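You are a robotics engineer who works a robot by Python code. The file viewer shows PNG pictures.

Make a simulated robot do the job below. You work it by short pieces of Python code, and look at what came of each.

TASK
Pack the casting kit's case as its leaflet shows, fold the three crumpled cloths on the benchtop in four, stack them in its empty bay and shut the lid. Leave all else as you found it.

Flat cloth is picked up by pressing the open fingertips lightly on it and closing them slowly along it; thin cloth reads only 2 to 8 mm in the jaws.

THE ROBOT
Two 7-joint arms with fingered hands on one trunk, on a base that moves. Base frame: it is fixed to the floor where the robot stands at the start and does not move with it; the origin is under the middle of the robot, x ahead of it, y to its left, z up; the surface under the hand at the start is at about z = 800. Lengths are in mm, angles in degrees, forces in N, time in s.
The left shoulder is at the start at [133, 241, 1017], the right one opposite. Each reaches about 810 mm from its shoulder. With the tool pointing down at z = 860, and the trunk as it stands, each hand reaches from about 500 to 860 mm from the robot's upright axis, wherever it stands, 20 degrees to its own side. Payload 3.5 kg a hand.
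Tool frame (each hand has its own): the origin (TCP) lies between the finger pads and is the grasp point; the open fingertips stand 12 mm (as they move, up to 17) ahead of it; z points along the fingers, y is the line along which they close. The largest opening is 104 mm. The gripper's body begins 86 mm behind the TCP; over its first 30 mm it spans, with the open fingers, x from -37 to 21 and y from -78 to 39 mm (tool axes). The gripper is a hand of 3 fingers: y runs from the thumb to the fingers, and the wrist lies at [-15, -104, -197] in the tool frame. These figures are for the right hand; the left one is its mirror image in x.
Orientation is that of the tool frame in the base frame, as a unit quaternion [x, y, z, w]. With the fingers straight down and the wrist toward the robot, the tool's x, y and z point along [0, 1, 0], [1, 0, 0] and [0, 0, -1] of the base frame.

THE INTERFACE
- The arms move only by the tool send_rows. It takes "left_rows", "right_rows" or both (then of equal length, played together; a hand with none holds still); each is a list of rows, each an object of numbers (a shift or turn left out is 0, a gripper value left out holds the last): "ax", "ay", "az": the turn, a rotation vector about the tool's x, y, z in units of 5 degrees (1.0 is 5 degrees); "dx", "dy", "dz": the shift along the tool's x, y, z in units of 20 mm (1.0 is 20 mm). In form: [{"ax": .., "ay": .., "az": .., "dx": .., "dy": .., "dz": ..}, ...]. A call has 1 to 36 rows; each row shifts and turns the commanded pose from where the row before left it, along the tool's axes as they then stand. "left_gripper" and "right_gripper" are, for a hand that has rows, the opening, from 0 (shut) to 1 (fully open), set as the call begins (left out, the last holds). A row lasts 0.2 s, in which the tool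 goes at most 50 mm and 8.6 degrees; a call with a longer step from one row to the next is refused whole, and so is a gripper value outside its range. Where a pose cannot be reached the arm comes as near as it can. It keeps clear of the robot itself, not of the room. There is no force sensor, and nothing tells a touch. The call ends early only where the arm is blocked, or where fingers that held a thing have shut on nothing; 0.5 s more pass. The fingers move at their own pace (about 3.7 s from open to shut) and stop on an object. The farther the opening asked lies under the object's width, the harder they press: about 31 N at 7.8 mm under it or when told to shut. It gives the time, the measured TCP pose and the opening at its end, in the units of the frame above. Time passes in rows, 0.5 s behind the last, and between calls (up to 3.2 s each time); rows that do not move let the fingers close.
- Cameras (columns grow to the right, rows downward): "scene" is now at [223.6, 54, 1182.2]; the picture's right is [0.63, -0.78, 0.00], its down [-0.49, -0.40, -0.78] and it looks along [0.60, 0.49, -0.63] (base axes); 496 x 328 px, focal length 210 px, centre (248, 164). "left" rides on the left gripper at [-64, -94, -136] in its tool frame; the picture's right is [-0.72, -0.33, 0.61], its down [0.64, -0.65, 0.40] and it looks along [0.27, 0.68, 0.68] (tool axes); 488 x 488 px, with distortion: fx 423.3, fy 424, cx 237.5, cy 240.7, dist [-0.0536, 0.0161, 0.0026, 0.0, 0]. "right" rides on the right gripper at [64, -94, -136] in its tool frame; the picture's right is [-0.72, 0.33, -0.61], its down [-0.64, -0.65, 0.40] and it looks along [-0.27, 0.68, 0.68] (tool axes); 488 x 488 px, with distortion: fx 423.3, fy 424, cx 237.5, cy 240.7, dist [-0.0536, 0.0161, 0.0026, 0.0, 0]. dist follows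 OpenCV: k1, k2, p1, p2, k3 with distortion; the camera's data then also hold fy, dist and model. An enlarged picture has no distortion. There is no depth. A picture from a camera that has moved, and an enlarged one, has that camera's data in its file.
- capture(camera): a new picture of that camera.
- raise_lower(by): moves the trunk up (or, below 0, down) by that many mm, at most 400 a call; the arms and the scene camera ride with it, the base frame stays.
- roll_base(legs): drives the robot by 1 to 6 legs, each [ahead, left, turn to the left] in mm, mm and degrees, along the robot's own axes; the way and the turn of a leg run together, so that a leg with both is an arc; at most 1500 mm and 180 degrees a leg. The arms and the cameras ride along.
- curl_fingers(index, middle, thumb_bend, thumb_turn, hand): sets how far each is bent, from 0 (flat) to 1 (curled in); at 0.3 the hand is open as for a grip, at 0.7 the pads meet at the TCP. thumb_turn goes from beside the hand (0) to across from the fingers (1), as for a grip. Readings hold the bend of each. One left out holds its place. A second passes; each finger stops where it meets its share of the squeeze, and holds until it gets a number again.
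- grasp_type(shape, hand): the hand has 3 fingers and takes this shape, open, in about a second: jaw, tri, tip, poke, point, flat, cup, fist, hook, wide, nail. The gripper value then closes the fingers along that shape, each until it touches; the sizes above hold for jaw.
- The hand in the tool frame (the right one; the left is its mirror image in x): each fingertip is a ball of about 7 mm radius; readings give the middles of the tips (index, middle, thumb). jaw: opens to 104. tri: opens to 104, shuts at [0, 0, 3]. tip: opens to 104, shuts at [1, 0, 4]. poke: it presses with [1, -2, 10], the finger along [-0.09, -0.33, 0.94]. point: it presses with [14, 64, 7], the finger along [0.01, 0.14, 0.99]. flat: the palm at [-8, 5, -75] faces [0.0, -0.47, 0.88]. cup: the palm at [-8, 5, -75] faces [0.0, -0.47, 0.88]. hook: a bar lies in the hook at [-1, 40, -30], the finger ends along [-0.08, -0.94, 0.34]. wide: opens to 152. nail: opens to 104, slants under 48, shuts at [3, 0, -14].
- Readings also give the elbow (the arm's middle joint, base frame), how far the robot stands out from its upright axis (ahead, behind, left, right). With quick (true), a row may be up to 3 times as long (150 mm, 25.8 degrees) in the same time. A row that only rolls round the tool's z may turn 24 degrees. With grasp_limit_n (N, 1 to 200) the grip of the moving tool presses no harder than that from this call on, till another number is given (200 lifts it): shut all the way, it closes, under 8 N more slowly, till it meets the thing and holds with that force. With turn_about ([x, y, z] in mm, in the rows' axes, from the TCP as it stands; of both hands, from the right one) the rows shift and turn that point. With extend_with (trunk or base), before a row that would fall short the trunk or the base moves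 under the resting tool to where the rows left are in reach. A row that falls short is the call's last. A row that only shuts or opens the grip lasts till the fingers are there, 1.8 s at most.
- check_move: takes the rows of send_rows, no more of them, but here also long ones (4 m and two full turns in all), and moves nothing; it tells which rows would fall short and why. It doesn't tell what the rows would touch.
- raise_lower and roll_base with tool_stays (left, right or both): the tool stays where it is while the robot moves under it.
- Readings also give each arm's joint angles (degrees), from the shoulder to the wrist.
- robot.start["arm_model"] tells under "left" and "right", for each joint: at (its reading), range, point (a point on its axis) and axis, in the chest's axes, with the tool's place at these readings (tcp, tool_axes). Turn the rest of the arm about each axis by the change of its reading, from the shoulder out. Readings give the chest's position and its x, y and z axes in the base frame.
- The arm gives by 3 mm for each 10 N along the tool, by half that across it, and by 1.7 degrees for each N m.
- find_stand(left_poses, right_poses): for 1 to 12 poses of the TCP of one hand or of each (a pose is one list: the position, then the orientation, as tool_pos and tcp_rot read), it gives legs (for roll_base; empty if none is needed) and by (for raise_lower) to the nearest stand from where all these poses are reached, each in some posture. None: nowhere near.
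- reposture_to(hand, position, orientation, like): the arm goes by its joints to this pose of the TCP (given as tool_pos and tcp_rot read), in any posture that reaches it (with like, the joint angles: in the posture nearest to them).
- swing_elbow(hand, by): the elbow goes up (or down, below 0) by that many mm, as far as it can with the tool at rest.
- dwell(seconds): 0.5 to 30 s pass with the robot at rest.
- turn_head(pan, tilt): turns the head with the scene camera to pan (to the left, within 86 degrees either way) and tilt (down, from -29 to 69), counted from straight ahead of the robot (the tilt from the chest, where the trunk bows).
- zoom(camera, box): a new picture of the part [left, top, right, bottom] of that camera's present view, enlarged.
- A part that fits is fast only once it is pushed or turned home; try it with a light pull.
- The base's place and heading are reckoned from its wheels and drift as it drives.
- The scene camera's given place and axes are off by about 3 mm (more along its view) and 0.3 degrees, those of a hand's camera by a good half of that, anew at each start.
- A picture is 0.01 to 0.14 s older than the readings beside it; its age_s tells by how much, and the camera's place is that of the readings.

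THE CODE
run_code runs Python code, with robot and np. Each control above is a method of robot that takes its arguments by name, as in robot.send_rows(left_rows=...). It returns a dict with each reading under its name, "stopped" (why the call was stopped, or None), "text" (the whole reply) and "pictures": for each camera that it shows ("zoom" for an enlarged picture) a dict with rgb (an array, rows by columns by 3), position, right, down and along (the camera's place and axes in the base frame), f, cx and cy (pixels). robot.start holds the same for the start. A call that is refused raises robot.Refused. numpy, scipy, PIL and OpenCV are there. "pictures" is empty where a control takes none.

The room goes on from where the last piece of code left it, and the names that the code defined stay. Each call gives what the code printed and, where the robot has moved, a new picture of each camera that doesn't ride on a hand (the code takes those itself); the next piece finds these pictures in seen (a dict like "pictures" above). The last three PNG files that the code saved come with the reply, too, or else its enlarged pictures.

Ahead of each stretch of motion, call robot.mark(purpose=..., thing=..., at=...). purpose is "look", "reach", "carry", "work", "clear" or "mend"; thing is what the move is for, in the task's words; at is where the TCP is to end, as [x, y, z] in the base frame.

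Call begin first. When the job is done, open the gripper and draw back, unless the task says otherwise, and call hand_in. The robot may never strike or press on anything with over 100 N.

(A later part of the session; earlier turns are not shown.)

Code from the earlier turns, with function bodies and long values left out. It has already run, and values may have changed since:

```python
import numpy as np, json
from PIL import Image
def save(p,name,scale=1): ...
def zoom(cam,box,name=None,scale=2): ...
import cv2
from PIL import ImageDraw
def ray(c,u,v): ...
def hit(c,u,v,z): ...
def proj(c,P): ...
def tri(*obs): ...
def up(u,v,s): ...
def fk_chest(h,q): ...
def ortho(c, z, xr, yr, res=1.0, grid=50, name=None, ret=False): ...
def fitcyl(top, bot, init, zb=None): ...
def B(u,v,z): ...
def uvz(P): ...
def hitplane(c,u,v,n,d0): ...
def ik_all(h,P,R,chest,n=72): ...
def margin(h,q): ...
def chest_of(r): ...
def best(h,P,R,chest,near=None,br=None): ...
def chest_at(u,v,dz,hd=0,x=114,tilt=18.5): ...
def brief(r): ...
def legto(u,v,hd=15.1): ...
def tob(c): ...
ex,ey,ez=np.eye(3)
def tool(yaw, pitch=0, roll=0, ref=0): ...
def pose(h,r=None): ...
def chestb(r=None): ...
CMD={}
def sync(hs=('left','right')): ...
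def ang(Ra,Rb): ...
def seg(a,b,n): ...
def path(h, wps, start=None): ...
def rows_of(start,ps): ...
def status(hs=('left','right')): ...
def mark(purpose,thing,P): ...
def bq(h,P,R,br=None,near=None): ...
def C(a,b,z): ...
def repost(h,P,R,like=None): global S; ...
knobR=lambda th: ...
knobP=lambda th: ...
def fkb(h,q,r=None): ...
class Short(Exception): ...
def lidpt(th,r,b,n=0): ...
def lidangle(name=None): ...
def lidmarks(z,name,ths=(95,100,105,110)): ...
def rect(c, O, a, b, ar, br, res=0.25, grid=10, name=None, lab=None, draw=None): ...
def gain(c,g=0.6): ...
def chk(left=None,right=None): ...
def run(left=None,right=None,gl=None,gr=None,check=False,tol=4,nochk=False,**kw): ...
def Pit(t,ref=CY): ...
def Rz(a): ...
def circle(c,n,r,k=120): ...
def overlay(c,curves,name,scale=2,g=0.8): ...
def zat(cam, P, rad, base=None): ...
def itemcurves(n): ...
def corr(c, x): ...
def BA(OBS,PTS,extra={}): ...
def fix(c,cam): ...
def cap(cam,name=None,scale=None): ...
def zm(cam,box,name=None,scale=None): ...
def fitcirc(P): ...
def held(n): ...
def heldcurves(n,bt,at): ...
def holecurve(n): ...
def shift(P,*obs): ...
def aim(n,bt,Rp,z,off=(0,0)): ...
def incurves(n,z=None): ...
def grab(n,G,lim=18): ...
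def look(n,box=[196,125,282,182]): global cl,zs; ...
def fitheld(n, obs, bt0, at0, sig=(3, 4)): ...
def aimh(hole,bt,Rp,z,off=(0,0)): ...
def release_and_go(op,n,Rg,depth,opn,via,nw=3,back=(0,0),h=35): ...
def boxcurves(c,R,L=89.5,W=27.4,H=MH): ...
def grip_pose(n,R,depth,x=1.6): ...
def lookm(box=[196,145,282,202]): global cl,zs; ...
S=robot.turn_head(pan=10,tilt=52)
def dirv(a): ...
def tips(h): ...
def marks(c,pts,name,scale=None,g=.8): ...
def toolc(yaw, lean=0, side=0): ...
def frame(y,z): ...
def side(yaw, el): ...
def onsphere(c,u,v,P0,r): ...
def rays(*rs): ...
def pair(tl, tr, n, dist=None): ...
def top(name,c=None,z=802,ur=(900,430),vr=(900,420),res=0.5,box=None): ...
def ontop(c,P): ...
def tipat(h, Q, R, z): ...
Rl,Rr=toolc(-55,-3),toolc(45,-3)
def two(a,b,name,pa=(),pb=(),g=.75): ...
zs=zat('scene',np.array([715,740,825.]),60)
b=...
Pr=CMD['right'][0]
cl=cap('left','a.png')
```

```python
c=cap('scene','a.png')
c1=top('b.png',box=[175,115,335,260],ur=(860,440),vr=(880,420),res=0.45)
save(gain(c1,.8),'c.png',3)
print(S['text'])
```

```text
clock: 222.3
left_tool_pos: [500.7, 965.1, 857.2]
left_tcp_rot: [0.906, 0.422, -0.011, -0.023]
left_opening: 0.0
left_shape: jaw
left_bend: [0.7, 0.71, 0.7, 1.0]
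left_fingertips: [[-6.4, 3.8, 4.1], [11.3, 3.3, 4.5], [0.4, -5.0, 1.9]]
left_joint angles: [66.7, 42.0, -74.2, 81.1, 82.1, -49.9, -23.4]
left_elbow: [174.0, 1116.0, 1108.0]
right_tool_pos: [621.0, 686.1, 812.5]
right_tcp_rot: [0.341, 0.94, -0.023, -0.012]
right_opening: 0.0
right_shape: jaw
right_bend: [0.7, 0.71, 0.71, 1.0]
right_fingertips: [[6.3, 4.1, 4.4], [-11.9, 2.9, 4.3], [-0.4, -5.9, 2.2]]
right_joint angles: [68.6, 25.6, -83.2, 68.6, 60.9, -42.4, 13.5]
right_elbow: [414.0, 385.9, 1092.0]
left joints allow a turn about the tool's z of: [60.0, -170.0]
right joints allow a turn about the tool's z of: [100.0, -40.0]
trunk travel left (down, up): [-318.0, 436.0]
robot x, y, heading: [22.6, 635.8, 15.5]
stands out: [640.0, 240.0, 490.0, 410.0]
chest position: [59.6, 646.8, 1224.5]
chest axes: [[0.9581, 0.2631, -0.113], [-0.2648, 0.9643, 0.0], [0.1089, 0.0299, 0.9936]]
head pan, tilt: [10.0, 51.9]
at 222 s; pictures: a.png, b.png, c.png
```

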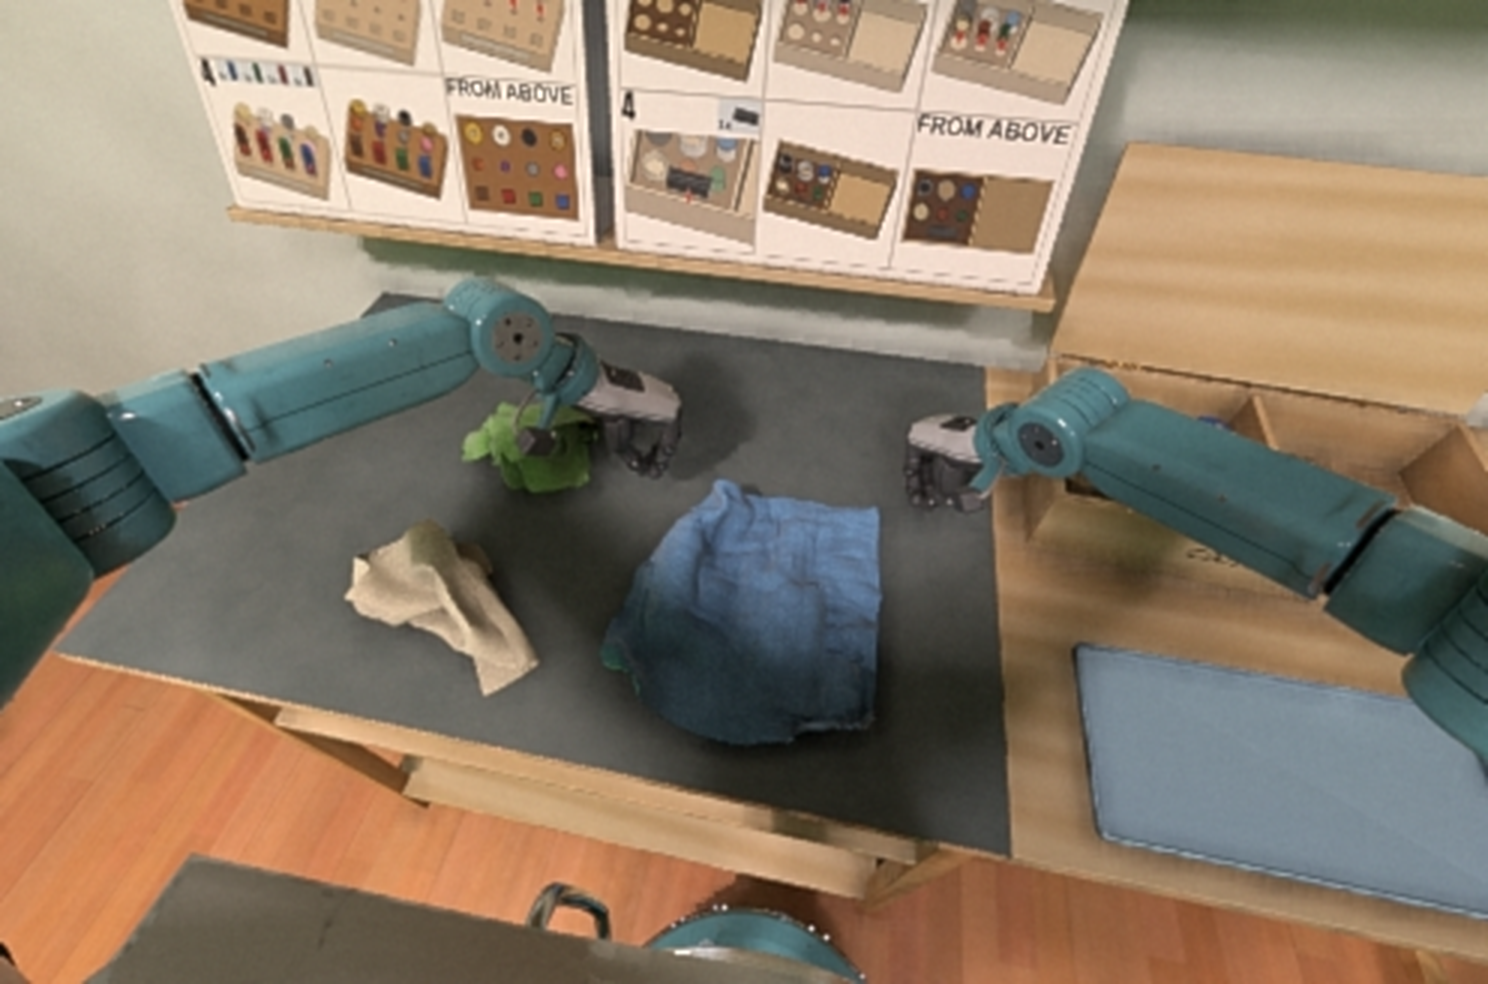

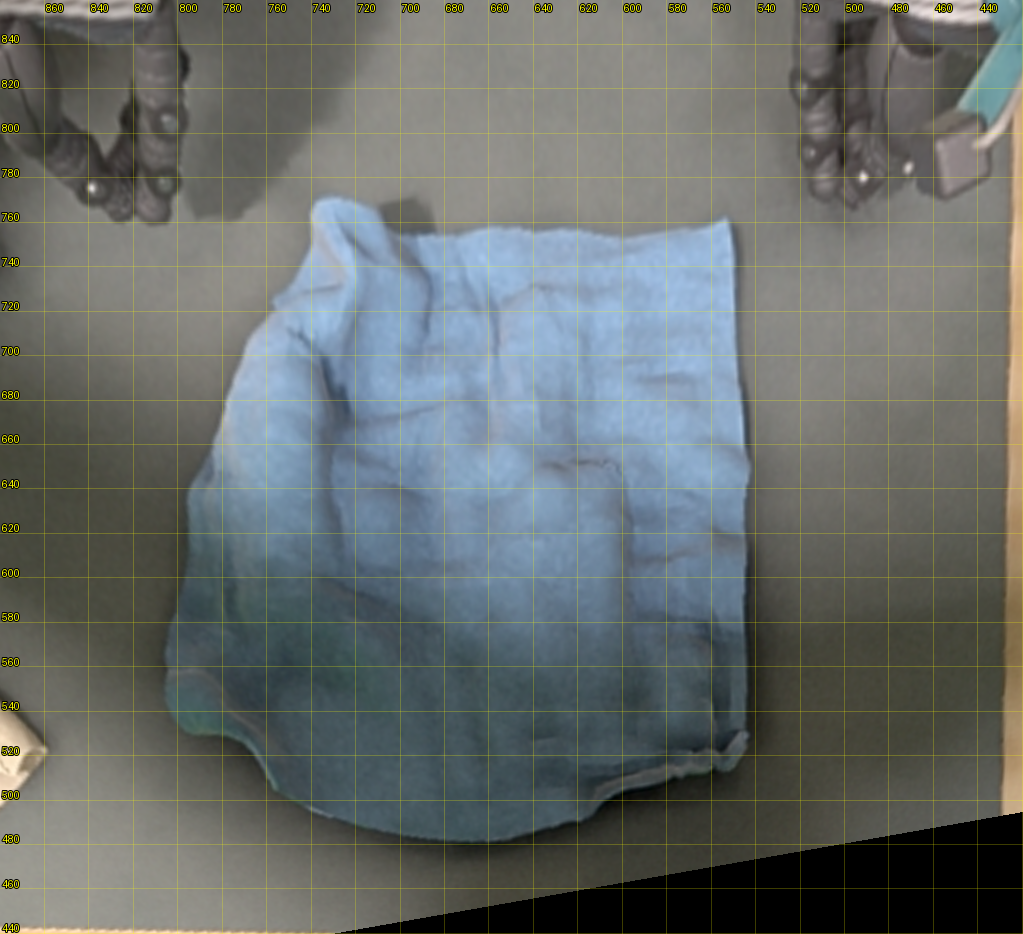

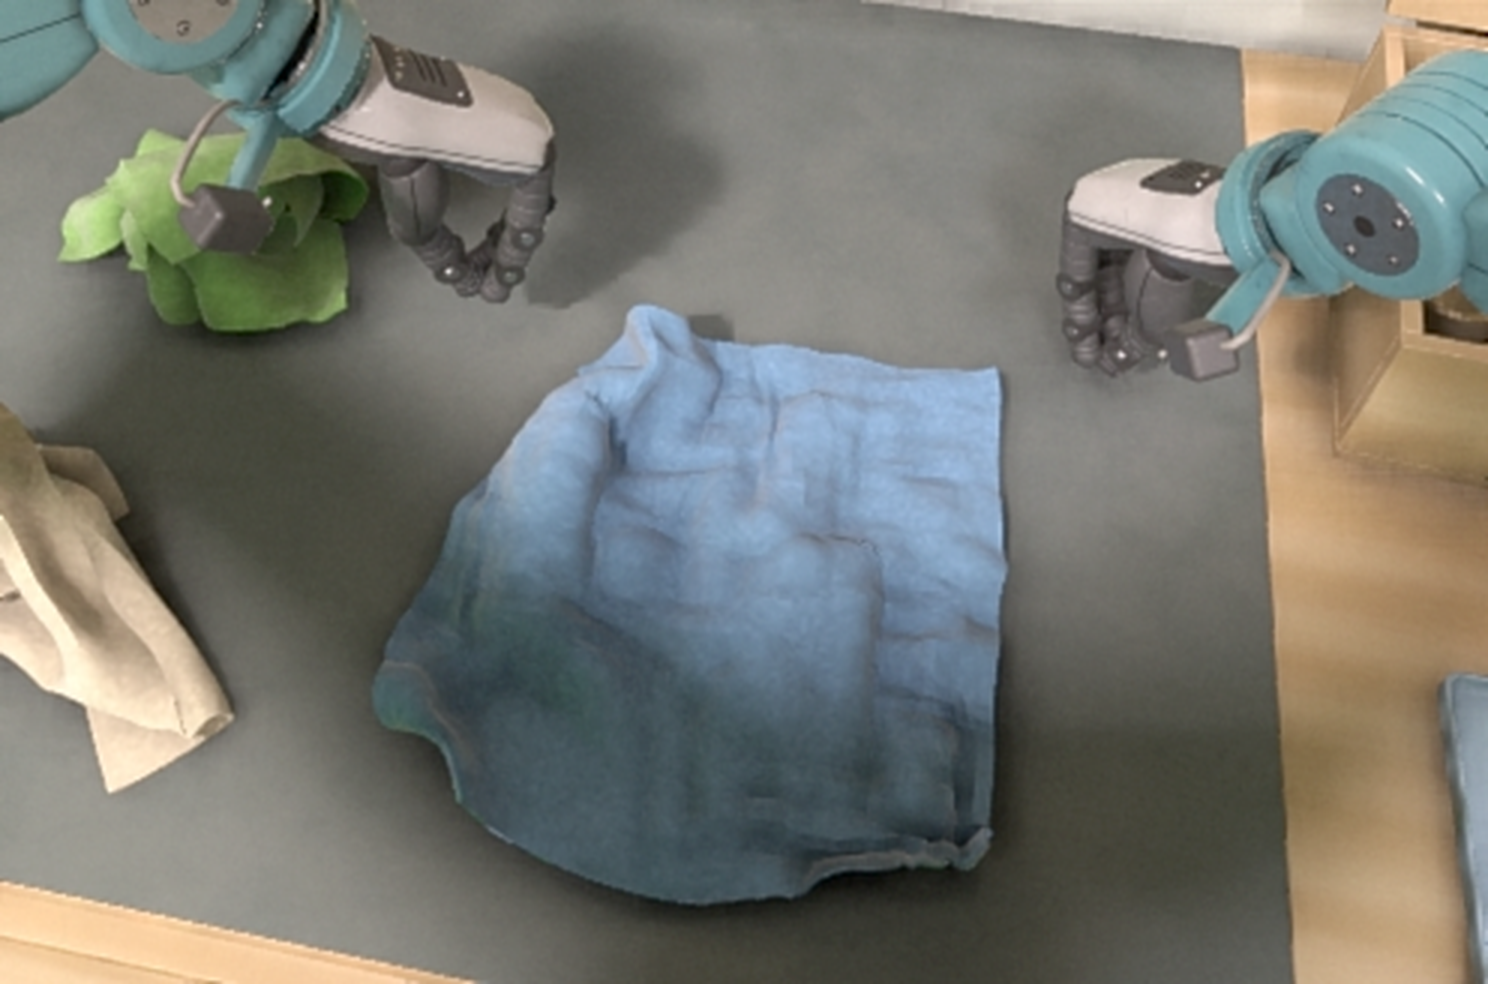

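```python
import time
cs=[zm('scene',[205,150,310,255]) for i in range(6)]
cc=dict(cs[0]); cc['rgb']=np.mean([c['rgb'].astype(float) for c in cs],0).astype(np.uint8)
im,out=rect(cc,[0,0,803],ey,ex,(830,520),(790,470),res=0.3,grid=0)
g=out.astype(np.float32).sum(2); g=np.log(g+10); hp=cv2.GaussianBlur(g,(0,0),2)-cv2.GaussianBlur(g,(0,0),25)
o=np.clip(128+hp*1400,0,255).astype(np.uint8); im=Image.fromarray(o).convert('RGB'); d=ImageDraw.Draw(im)
for v in range(520,830,20): d.line([((830-v)/.3,0),((830-v)/.3,12)],fill='red'); d.text(((830-v)/.3+2,10),str(v),fill='red')
for u in range(480,790,20): d.line([(0,(790-u)/.3),(12,(790-u)/.3)],fill='red'); d.text((12,(790-u)/.3-5),str(u),fill='red')
im.save('a.png')
two(cap('left'),cap('right'),'b.png')
```

```text
at 222 s; pictures: a.png, b.png
```

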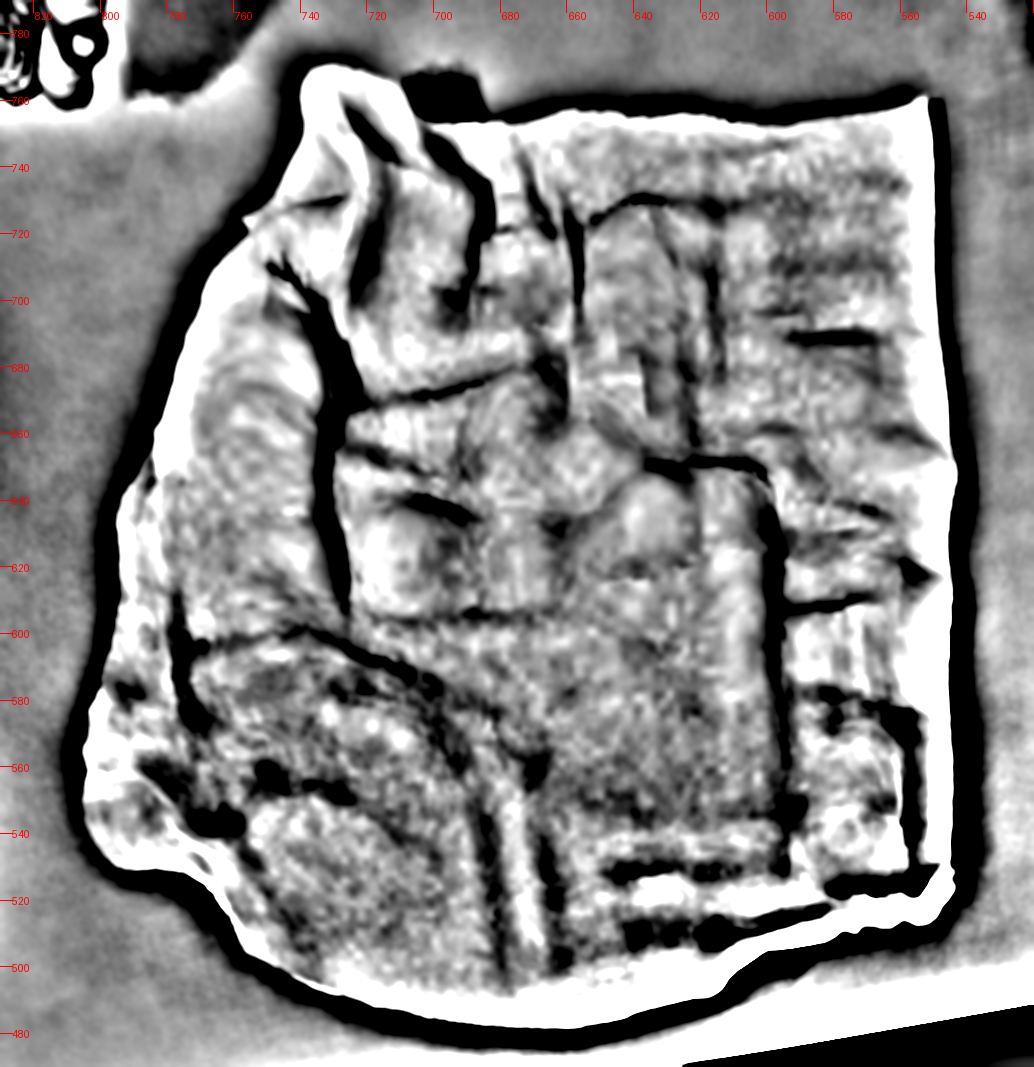

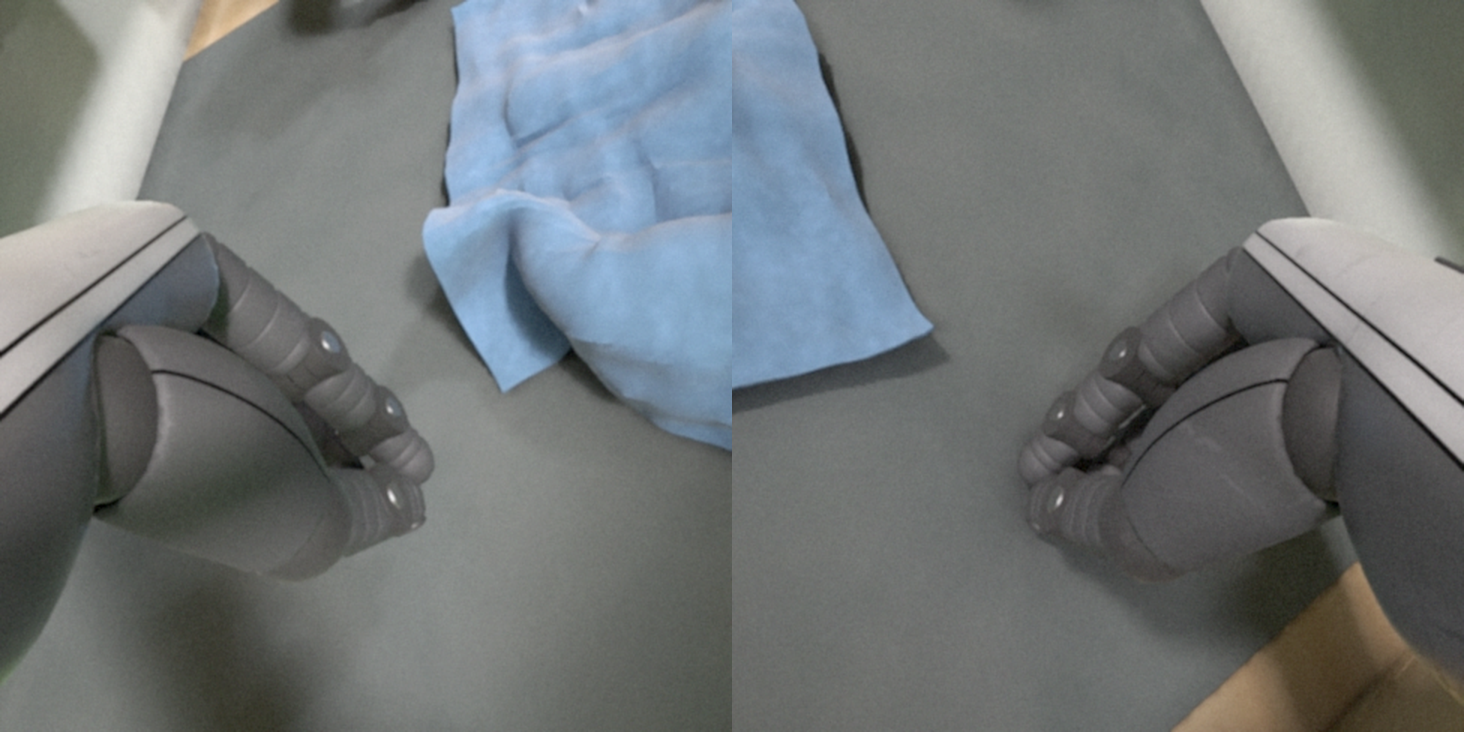

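```python
Rr=toolc(0,3); P=np.array([726,571,810.5])
mark('reach','blue cloth',P)
pr=path('right',[((770,512,838),toolc(27,-1),20),((728,568,838),Rr,22),(P+[0,0,8],Rr,12),(P,Rr,4)])
run(right=pr,gr=40,tol=6)
print(tips('right').round(1))
a=zat('right',P,70)
run(right=[CMD['right']]*3,gr=0,tol=6)
print(tips('right').round(1),S['right_opening'],S['right_fingertips'])
b=zat('right',P,70); two(a,b,'a.png')
```

```text
right at [726.6 572.2 813.9] err [0.6 1.2 3.4] 0.3 open 41.0 q [60, 17, -81, 86, 16, -72, 76]
[[753.9 578.5 812.1]
 [753.5 561.4 811.6]
 [698.4 570.4 809.5]]
STOPPED stopped in row 2 (right hand): the held thing left the tool; the commanded pose is now the measured one
right at [726.4 571.6 811.6] err [0.4 0.6 1.1] 0.1 open 0.7 q [59, 17, -81, 86, 16, -72, 76]
Traceback (most recent call last):
  File "code94", line 7, in <module>
    run(right=[CMD['right']]*3,gr=0,tol=6)
    ~~~^^^^^^^^^^^^^^^^^^^^^^^^^^^^^^^^^^^
  File "code29", line 16, in run
    if not ok: raise Short(S['stopped'])
               ^^^^^^^^^^^^^^^^^^^^^^^^^
Short: stopped in row 2 (right hand): the held thing left the tool; the commanded pose is now the measured one
at 227 s; pictures: scene, 417_zoom.png
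```

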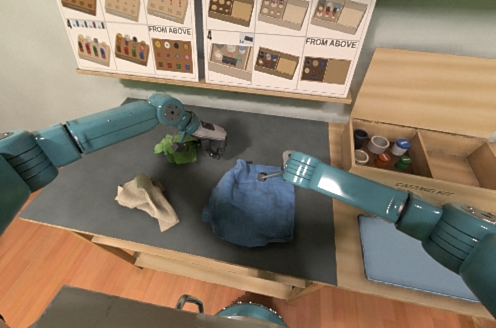

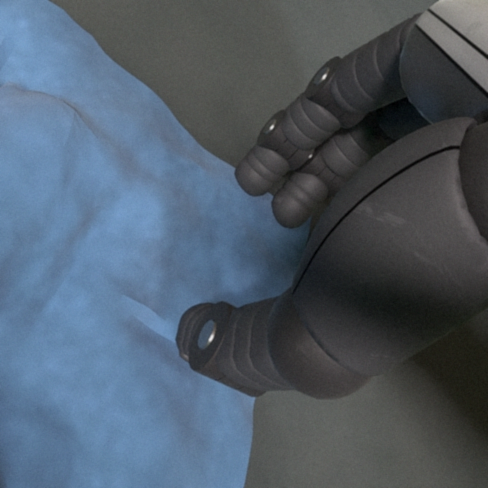

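```python
print(tips('right').round(1),S['right_opening'],S['right_fingertips'])
b=zat('right',P,70); two(b,zat('left',P,70),'a.png'); c=zat('scene',P,80); save(gain(c,.8),'b.png',3)
```

```text
[[724.2 577.6 809.9]
 [722.9 561.3 809.7]
 [716.5 571.7 809.7]] 0.7 [[6.0, -2.3, 1.6], [-10.3, -3.6, 1.7], [0.1, -10.0, 1.4]]
at 227 s; pictures: a.png, b.png
```

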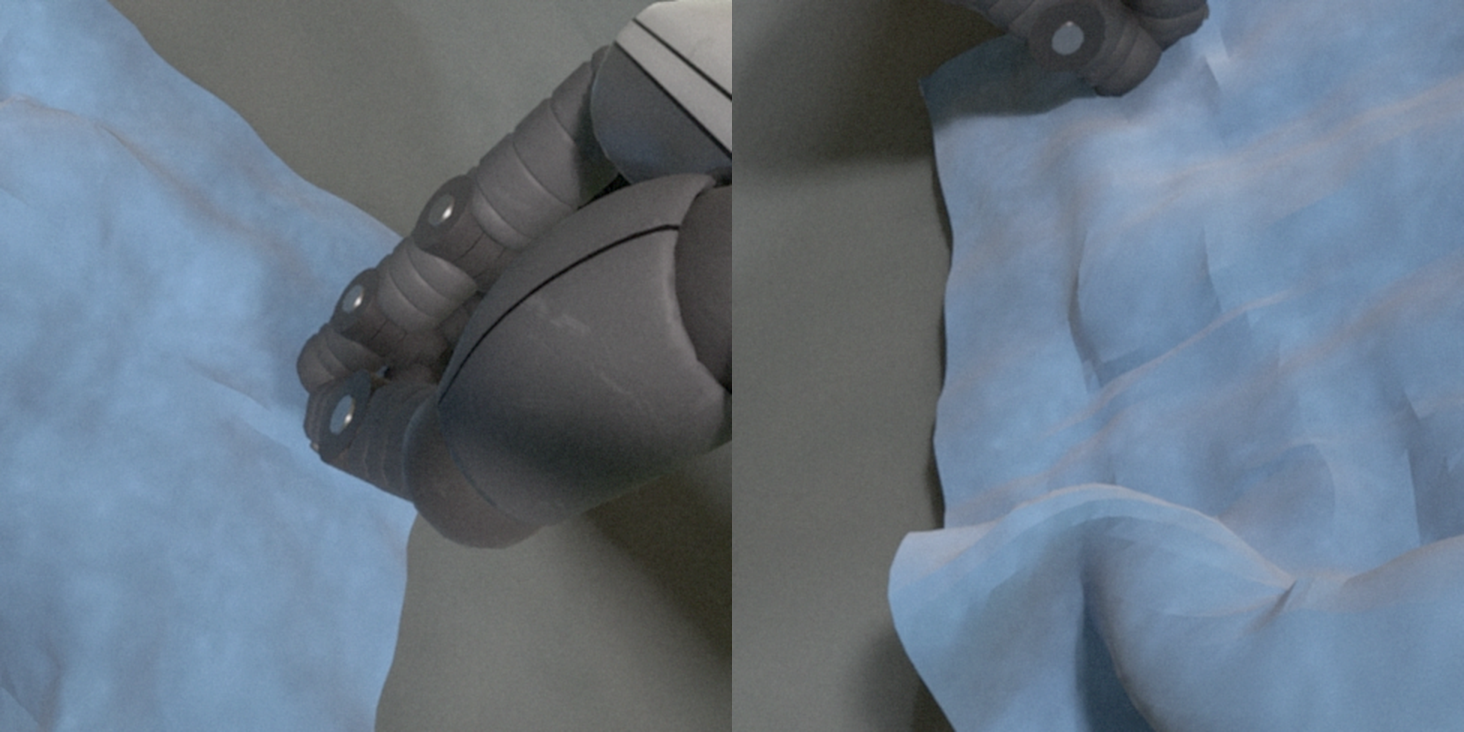

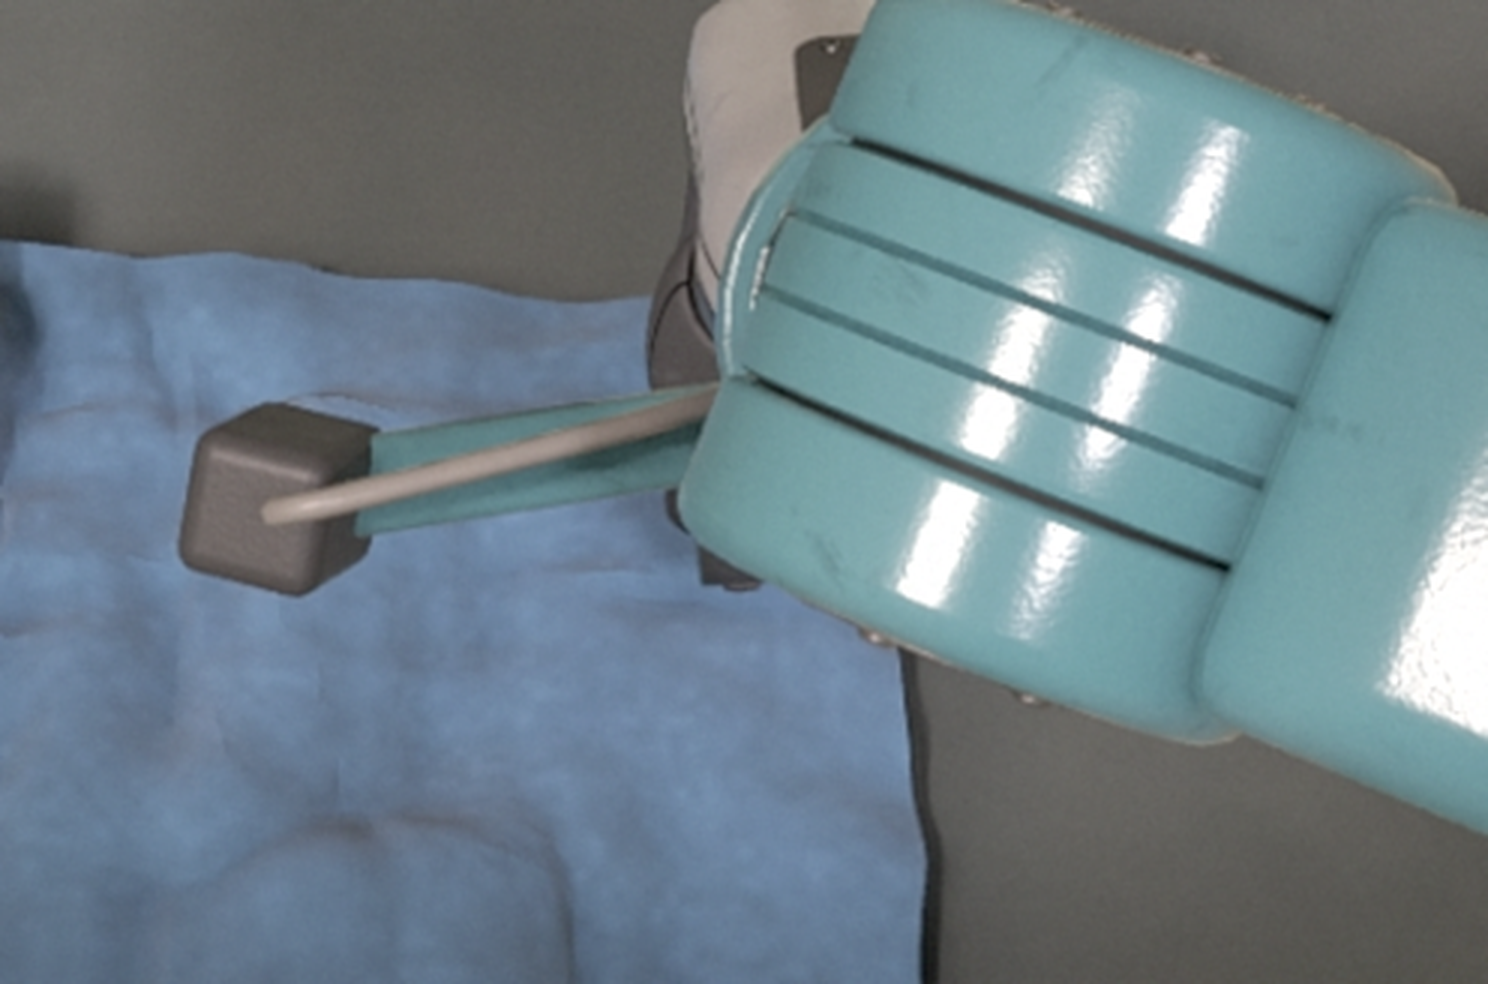

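```python
sync()
Rr=toolc(0,0.5); P=np.array([722,573,811.5])
mark('mend','blue cloth',P)
run(right=path('right',[(P+[0,0,8],Rr,8)]))
run(right=[CMD['right']],gr=46)
print(S['right_fingertips'], tips('right').round(1))
run(right=path('right',[(P,Rr,4)]))
print(S['right_fingertips'], tips('right').round(1))
a=zat('right',P,70); a2=zat('left',P,50)
try: run(right=[CMD['right']]*2,gr=24,grasp_limit_n=6)
except Short as e: print(e)
print(S['right_fingertips'], tips('right').round(1))
b=zat('right',P,70); b2=zat('left',P,50); two(a,b,'a.png'); two(a2,b2,'b.png')
```

```text
right at [722.2 573.  819.3] err [ 0.2  0.  -0.2] 0.2 open 0.0 q [60, 17, -80, 86, 20, -74, 75]
right at [722.3 573.2 819.4] err [ 0.3  0.2 -0.1] 0.2 open 46.3 q [60, 17, -80, 86, 19, -74, 75]
[[5.6, 30.6, 4.2], [-11.3, 30.7, 4.8], [0.4, -32.3, 2.2]] [[752.9 578.8 815.6]
 [753.  561.9 815. ]
 [690.  573.6 816.8]]
right at [722.6 573.  812.8] err [0.6 0.  1.3] 0.2 open 46.3 q [60, 16, -80, 85, 19, -73, 75]
[[7.0, 29.4, 4.2], [-11.3, 30.7, 4.8], [-0.8, -31.0, 3.4]] [[752.1 580.  809. ]
 [753.4 561.7 808.4]
 [691.7 572.2 809. ]]
right at [723.  573.2 812.1] err [1.  0.2 0.6] 0.2 open 28.8 q [60, 16, -80, 85, 19, -72, 75]
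[[5.5, 19.6, 3.0], [-10.6, 21.7, 3.1], [1.3, -16.9, 1.2]] [[742.6 578.8 809.3]
 [744.7 562.7 809.3]
 [706.1 574.5 810.7]]
at 231 s; pictures: scene, a.png, b.png
```

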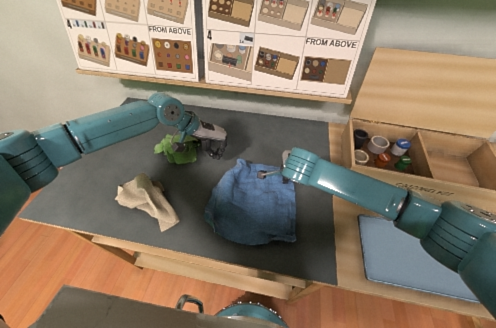

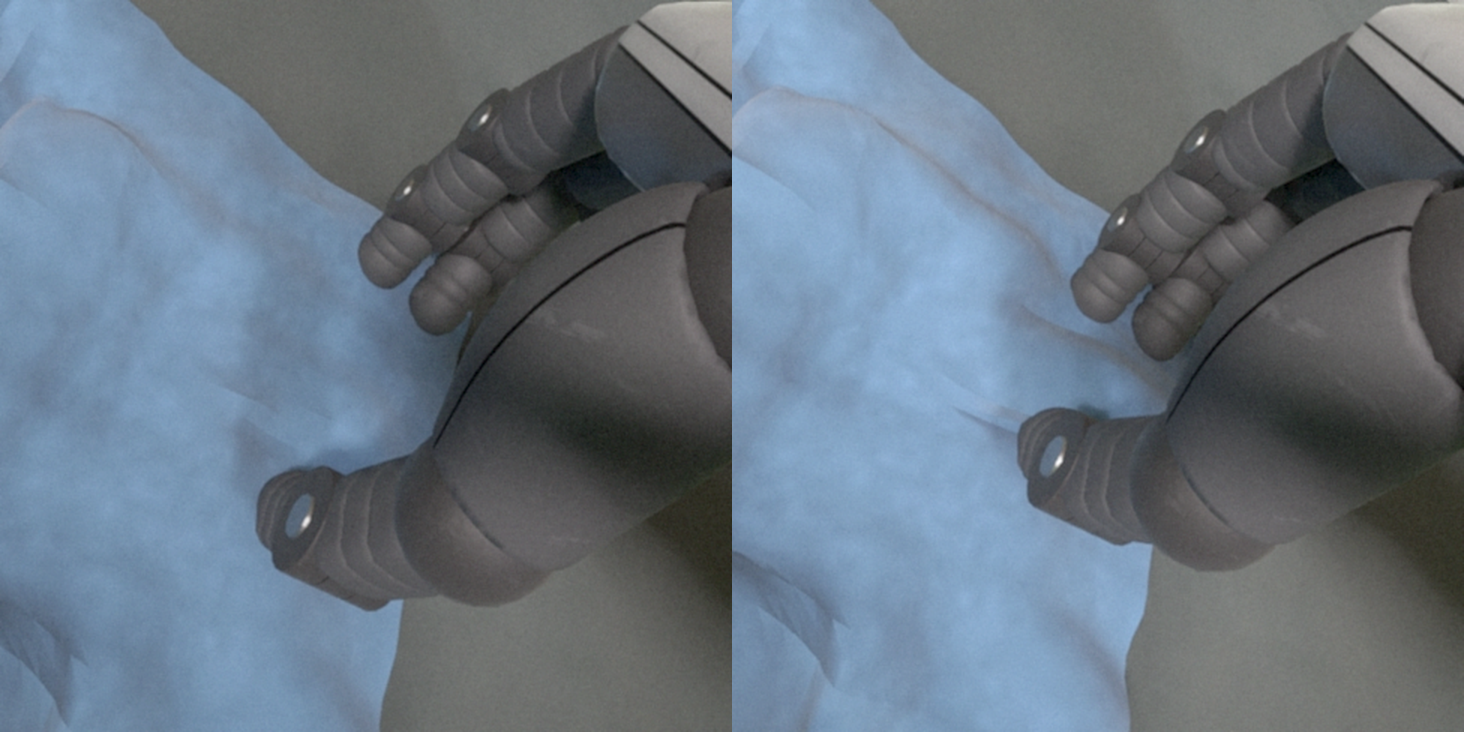

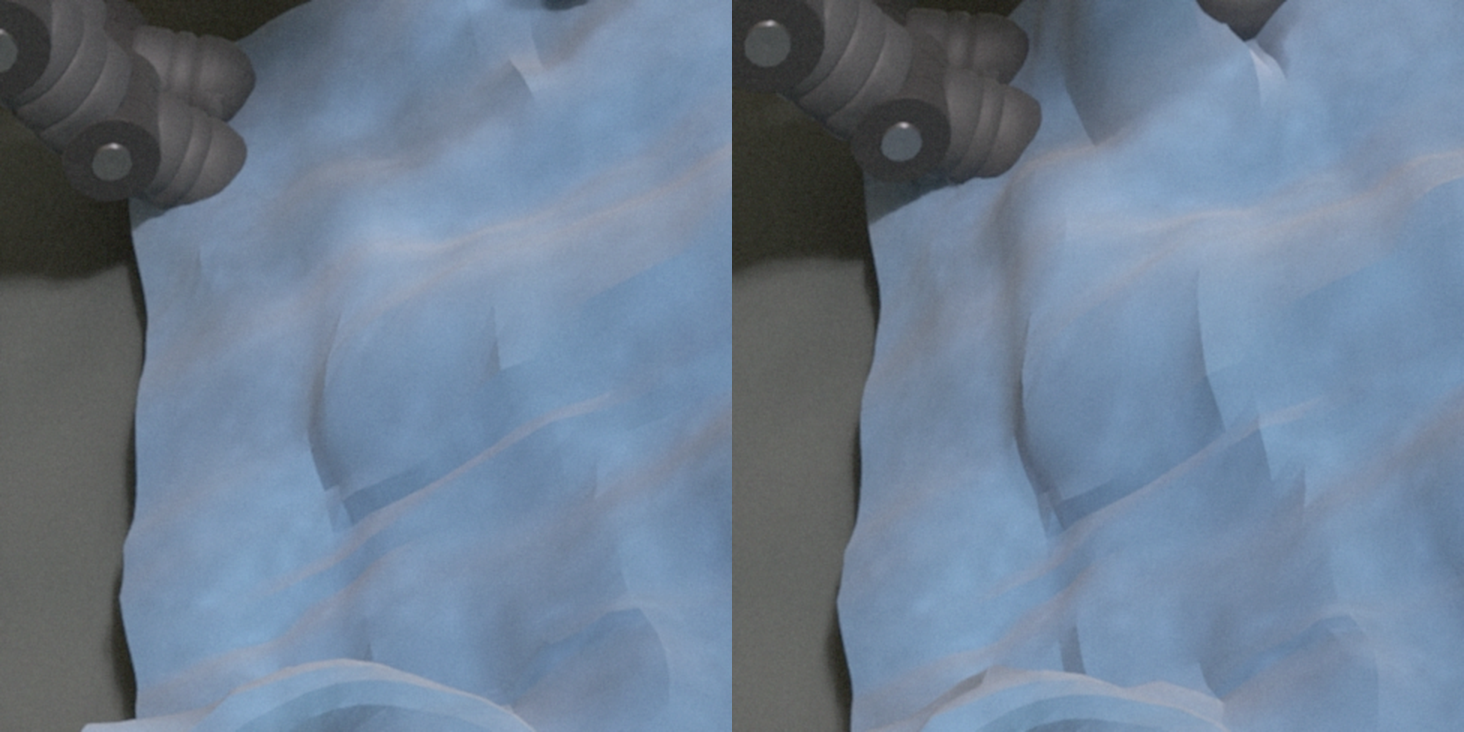

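```python
Rr=toolc(0,3); P=np.array([722,573,811.0])
try: run(right=path('right',[(P,Rr,4)])+[(P,Rr)]*2,gr=0,grasp_limit_n=6)
except Short as e: print(e)
print(S['right_fingertips'], tips('right').round(1),S['right_opening'])
b=zat('right',P,70); b2=zat('left',P,50); two(b,b2,'a.png')
```

```text
right at [720.5 574.  812.1] err [-1.5  1.   1.1] 0.4 open 21.1 q [59, 17, -81, 87, 16, -72, 77]
[[5.4, 12.4, 3.3], [-10.8, 16.2, 2.9], [-0.1, -13.0, 0.7]] [[733.1 579.5 809.5]
 [736.9 563.3 810. ]
 [707.6 573.9 810.7]] 21.1
at 232 s; pictures: scene, a.png
```

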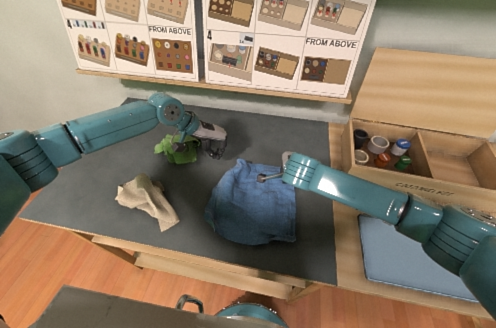

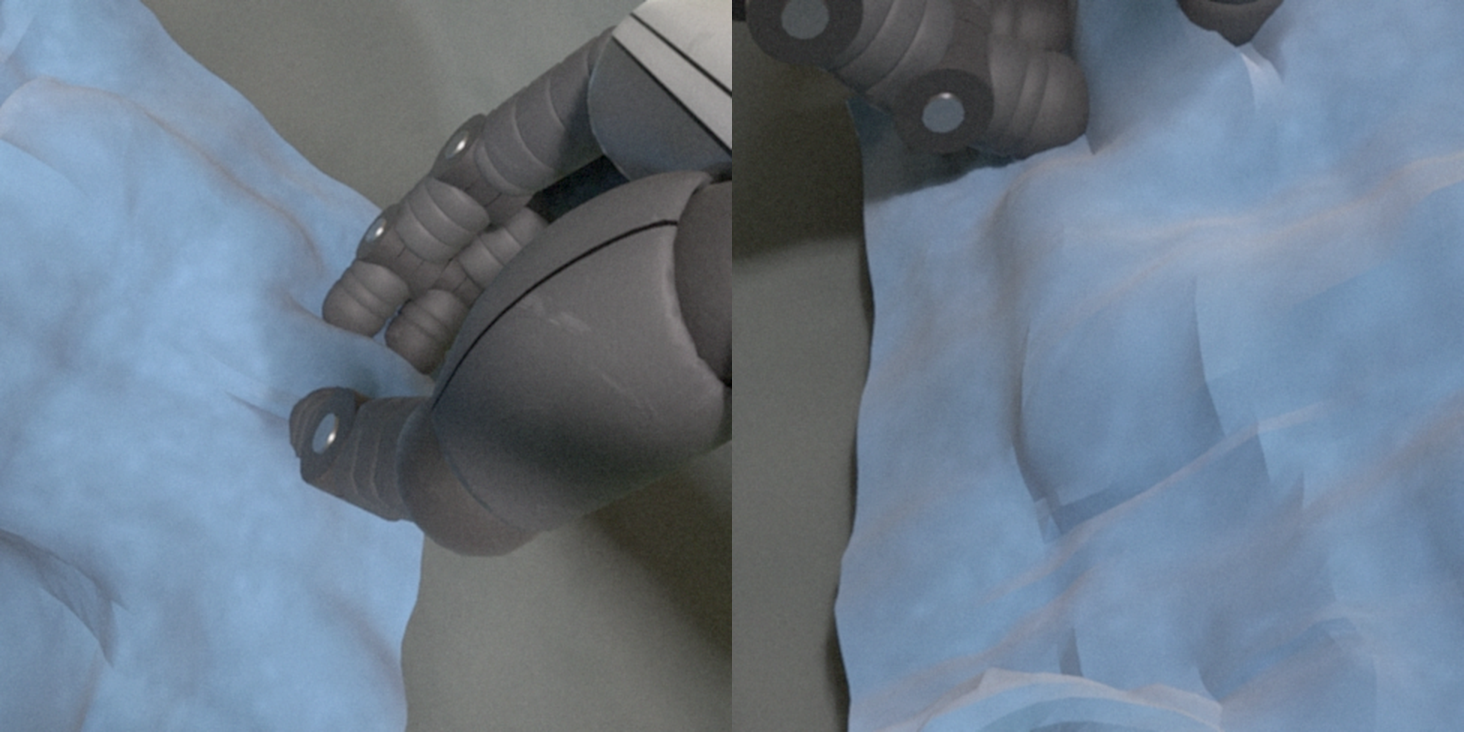

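```python
try: run(right=[CMD['right']]*2,gr=0,grasp_limit_n=20)
except Short as e: print(e)
print(S['right_fingertips'], tips('right').round(1),S['right_opening'])
b=zat('right',P,70); b2=zat('left',P,50); two(b,b2,'a.png')
```

```text
right at [721.7 573.8 812. ] err [-0.3  0.8  1. ] 0.4 open 12.0 q [59, 17, -81, 87, 15, -72, 77]
[[4.7, 8.1, 2.9], [-11.1, 9.3, 1.9], [0.9, -5.4, -1.0]] [[729.9 578.5 809.6]
 [731.1 562.7 810.5]
 [716.3 574.7 812.7]] 12.0
at 233 s; pictures: scene, a.png
```

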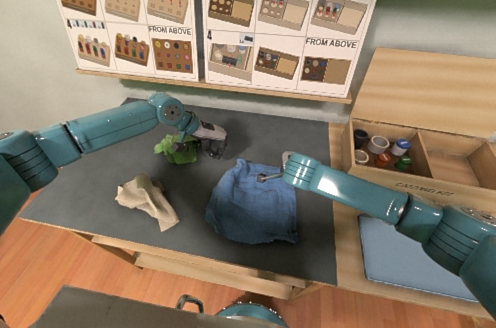

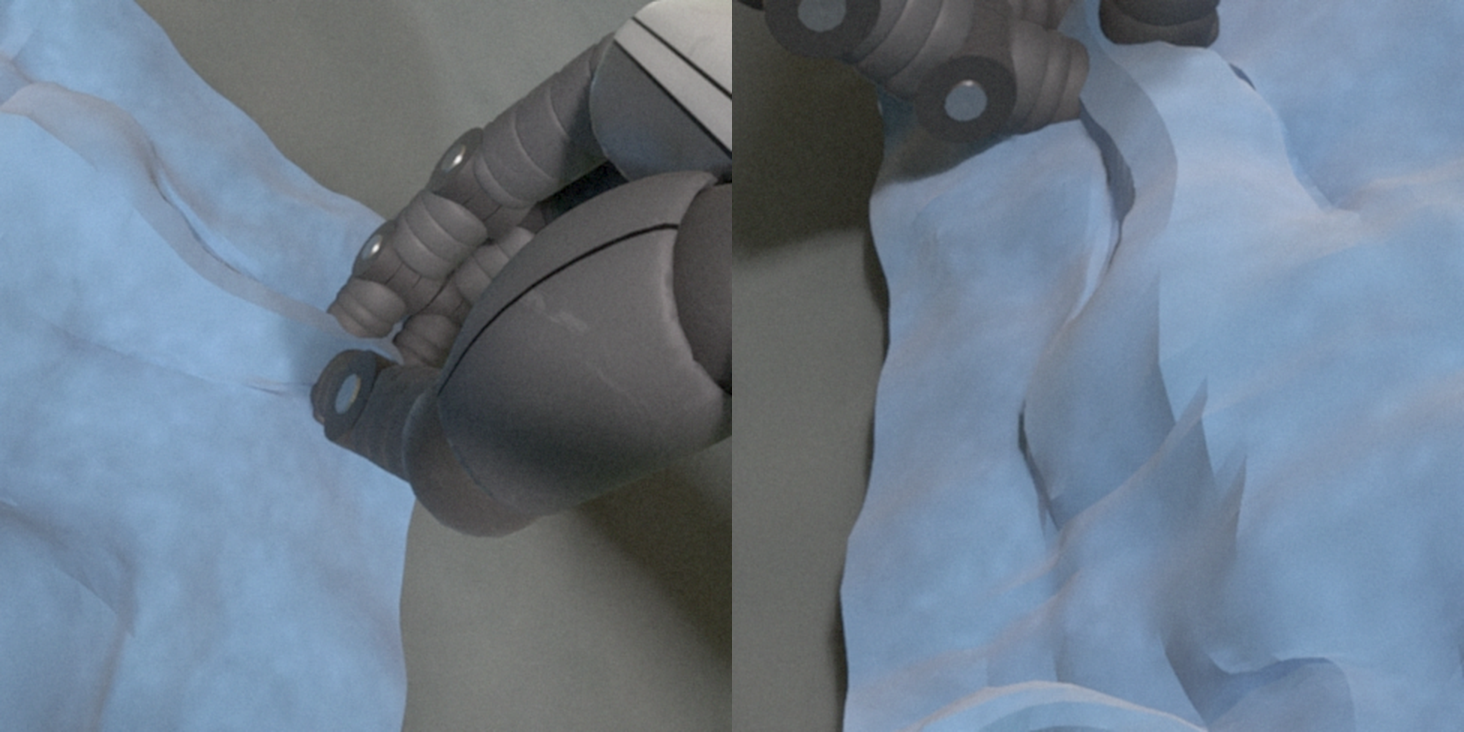

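```python
P1=np.array([795,505,822.]); mark('work','blue cloth',P1)
try: run(right=[CMD['right']]*2+path('right',[(P+[0,0,8],Rr,3),(P+[18,-17,11],Rr,8)]),gr=0)
except Short as e: print(e)
print(S['right_fingertips'], tips('right').round(1),S['right_opening'])
b=zat('right',pose('right')[0],90); b2=cap('left'); two(b,b2,'a.png')
```

```text
right at [740.  556.2 822.2] err [0.  0.2 0.2] 0.3 open 1.2 q [60, 19, -80, 86, 18, -71, 74]
[[6.5, 4.4, 2.9], [-10.2, 6.5, 2.0], [-1.6, -1.0, 0.5]] [[744.6 562.7 819.5]
 [746.7 546.  820.6]
 [739.1 554.6 821.6]] 1.2
at 236 s; pictures: scene, a.png
```

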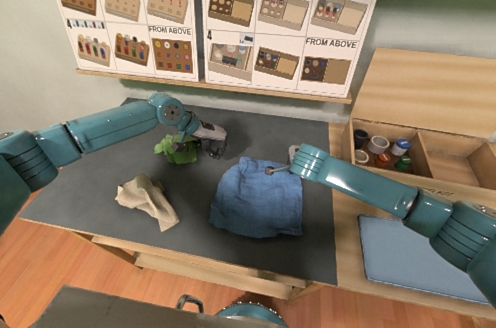

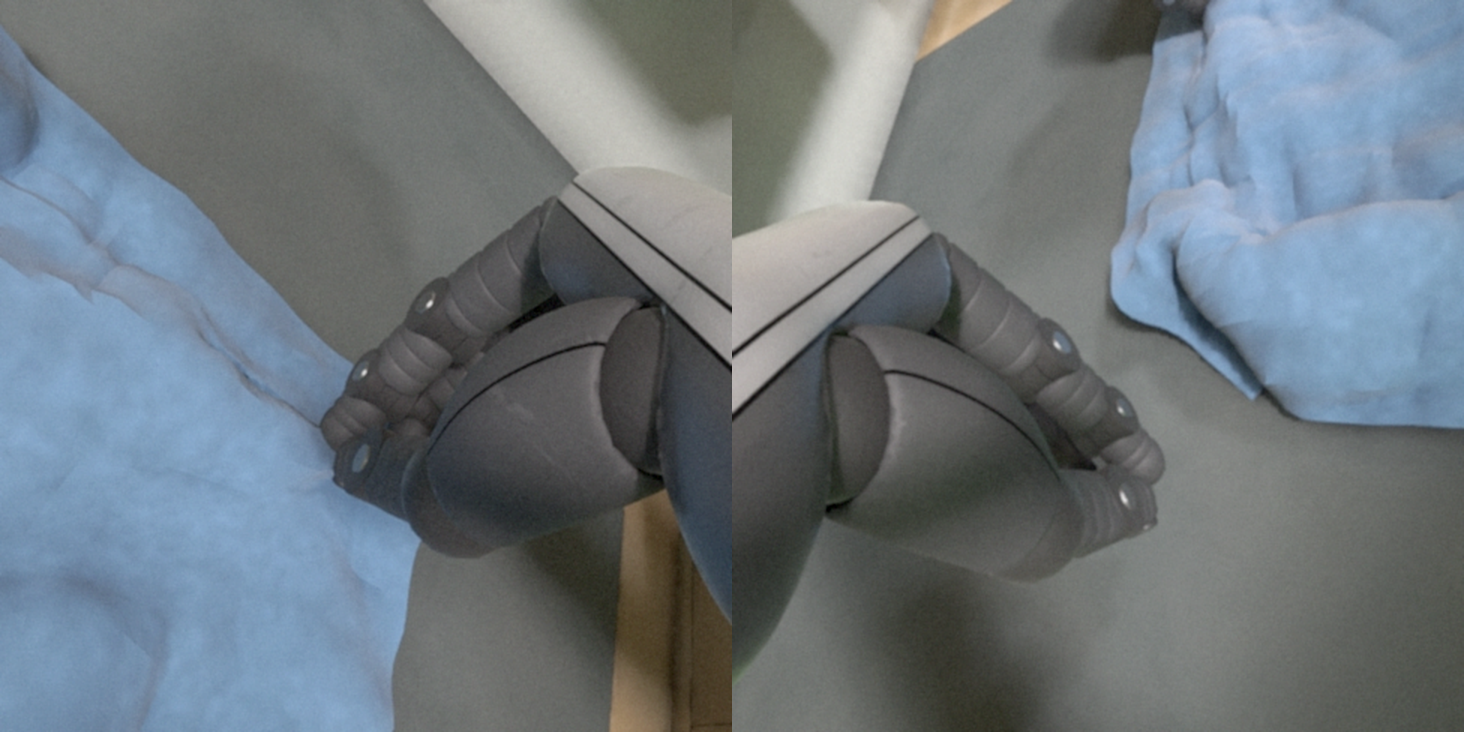

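```python
c1=top('b.png',box=[175,115,335,260],ur=(860,440),vr=(880,420),res=0.45)
save(gain(zat('left',np.array([700,720,820]),110),.8),'a.png',2)
```

```text
at 236 s; pictures: b.png, a.png
```

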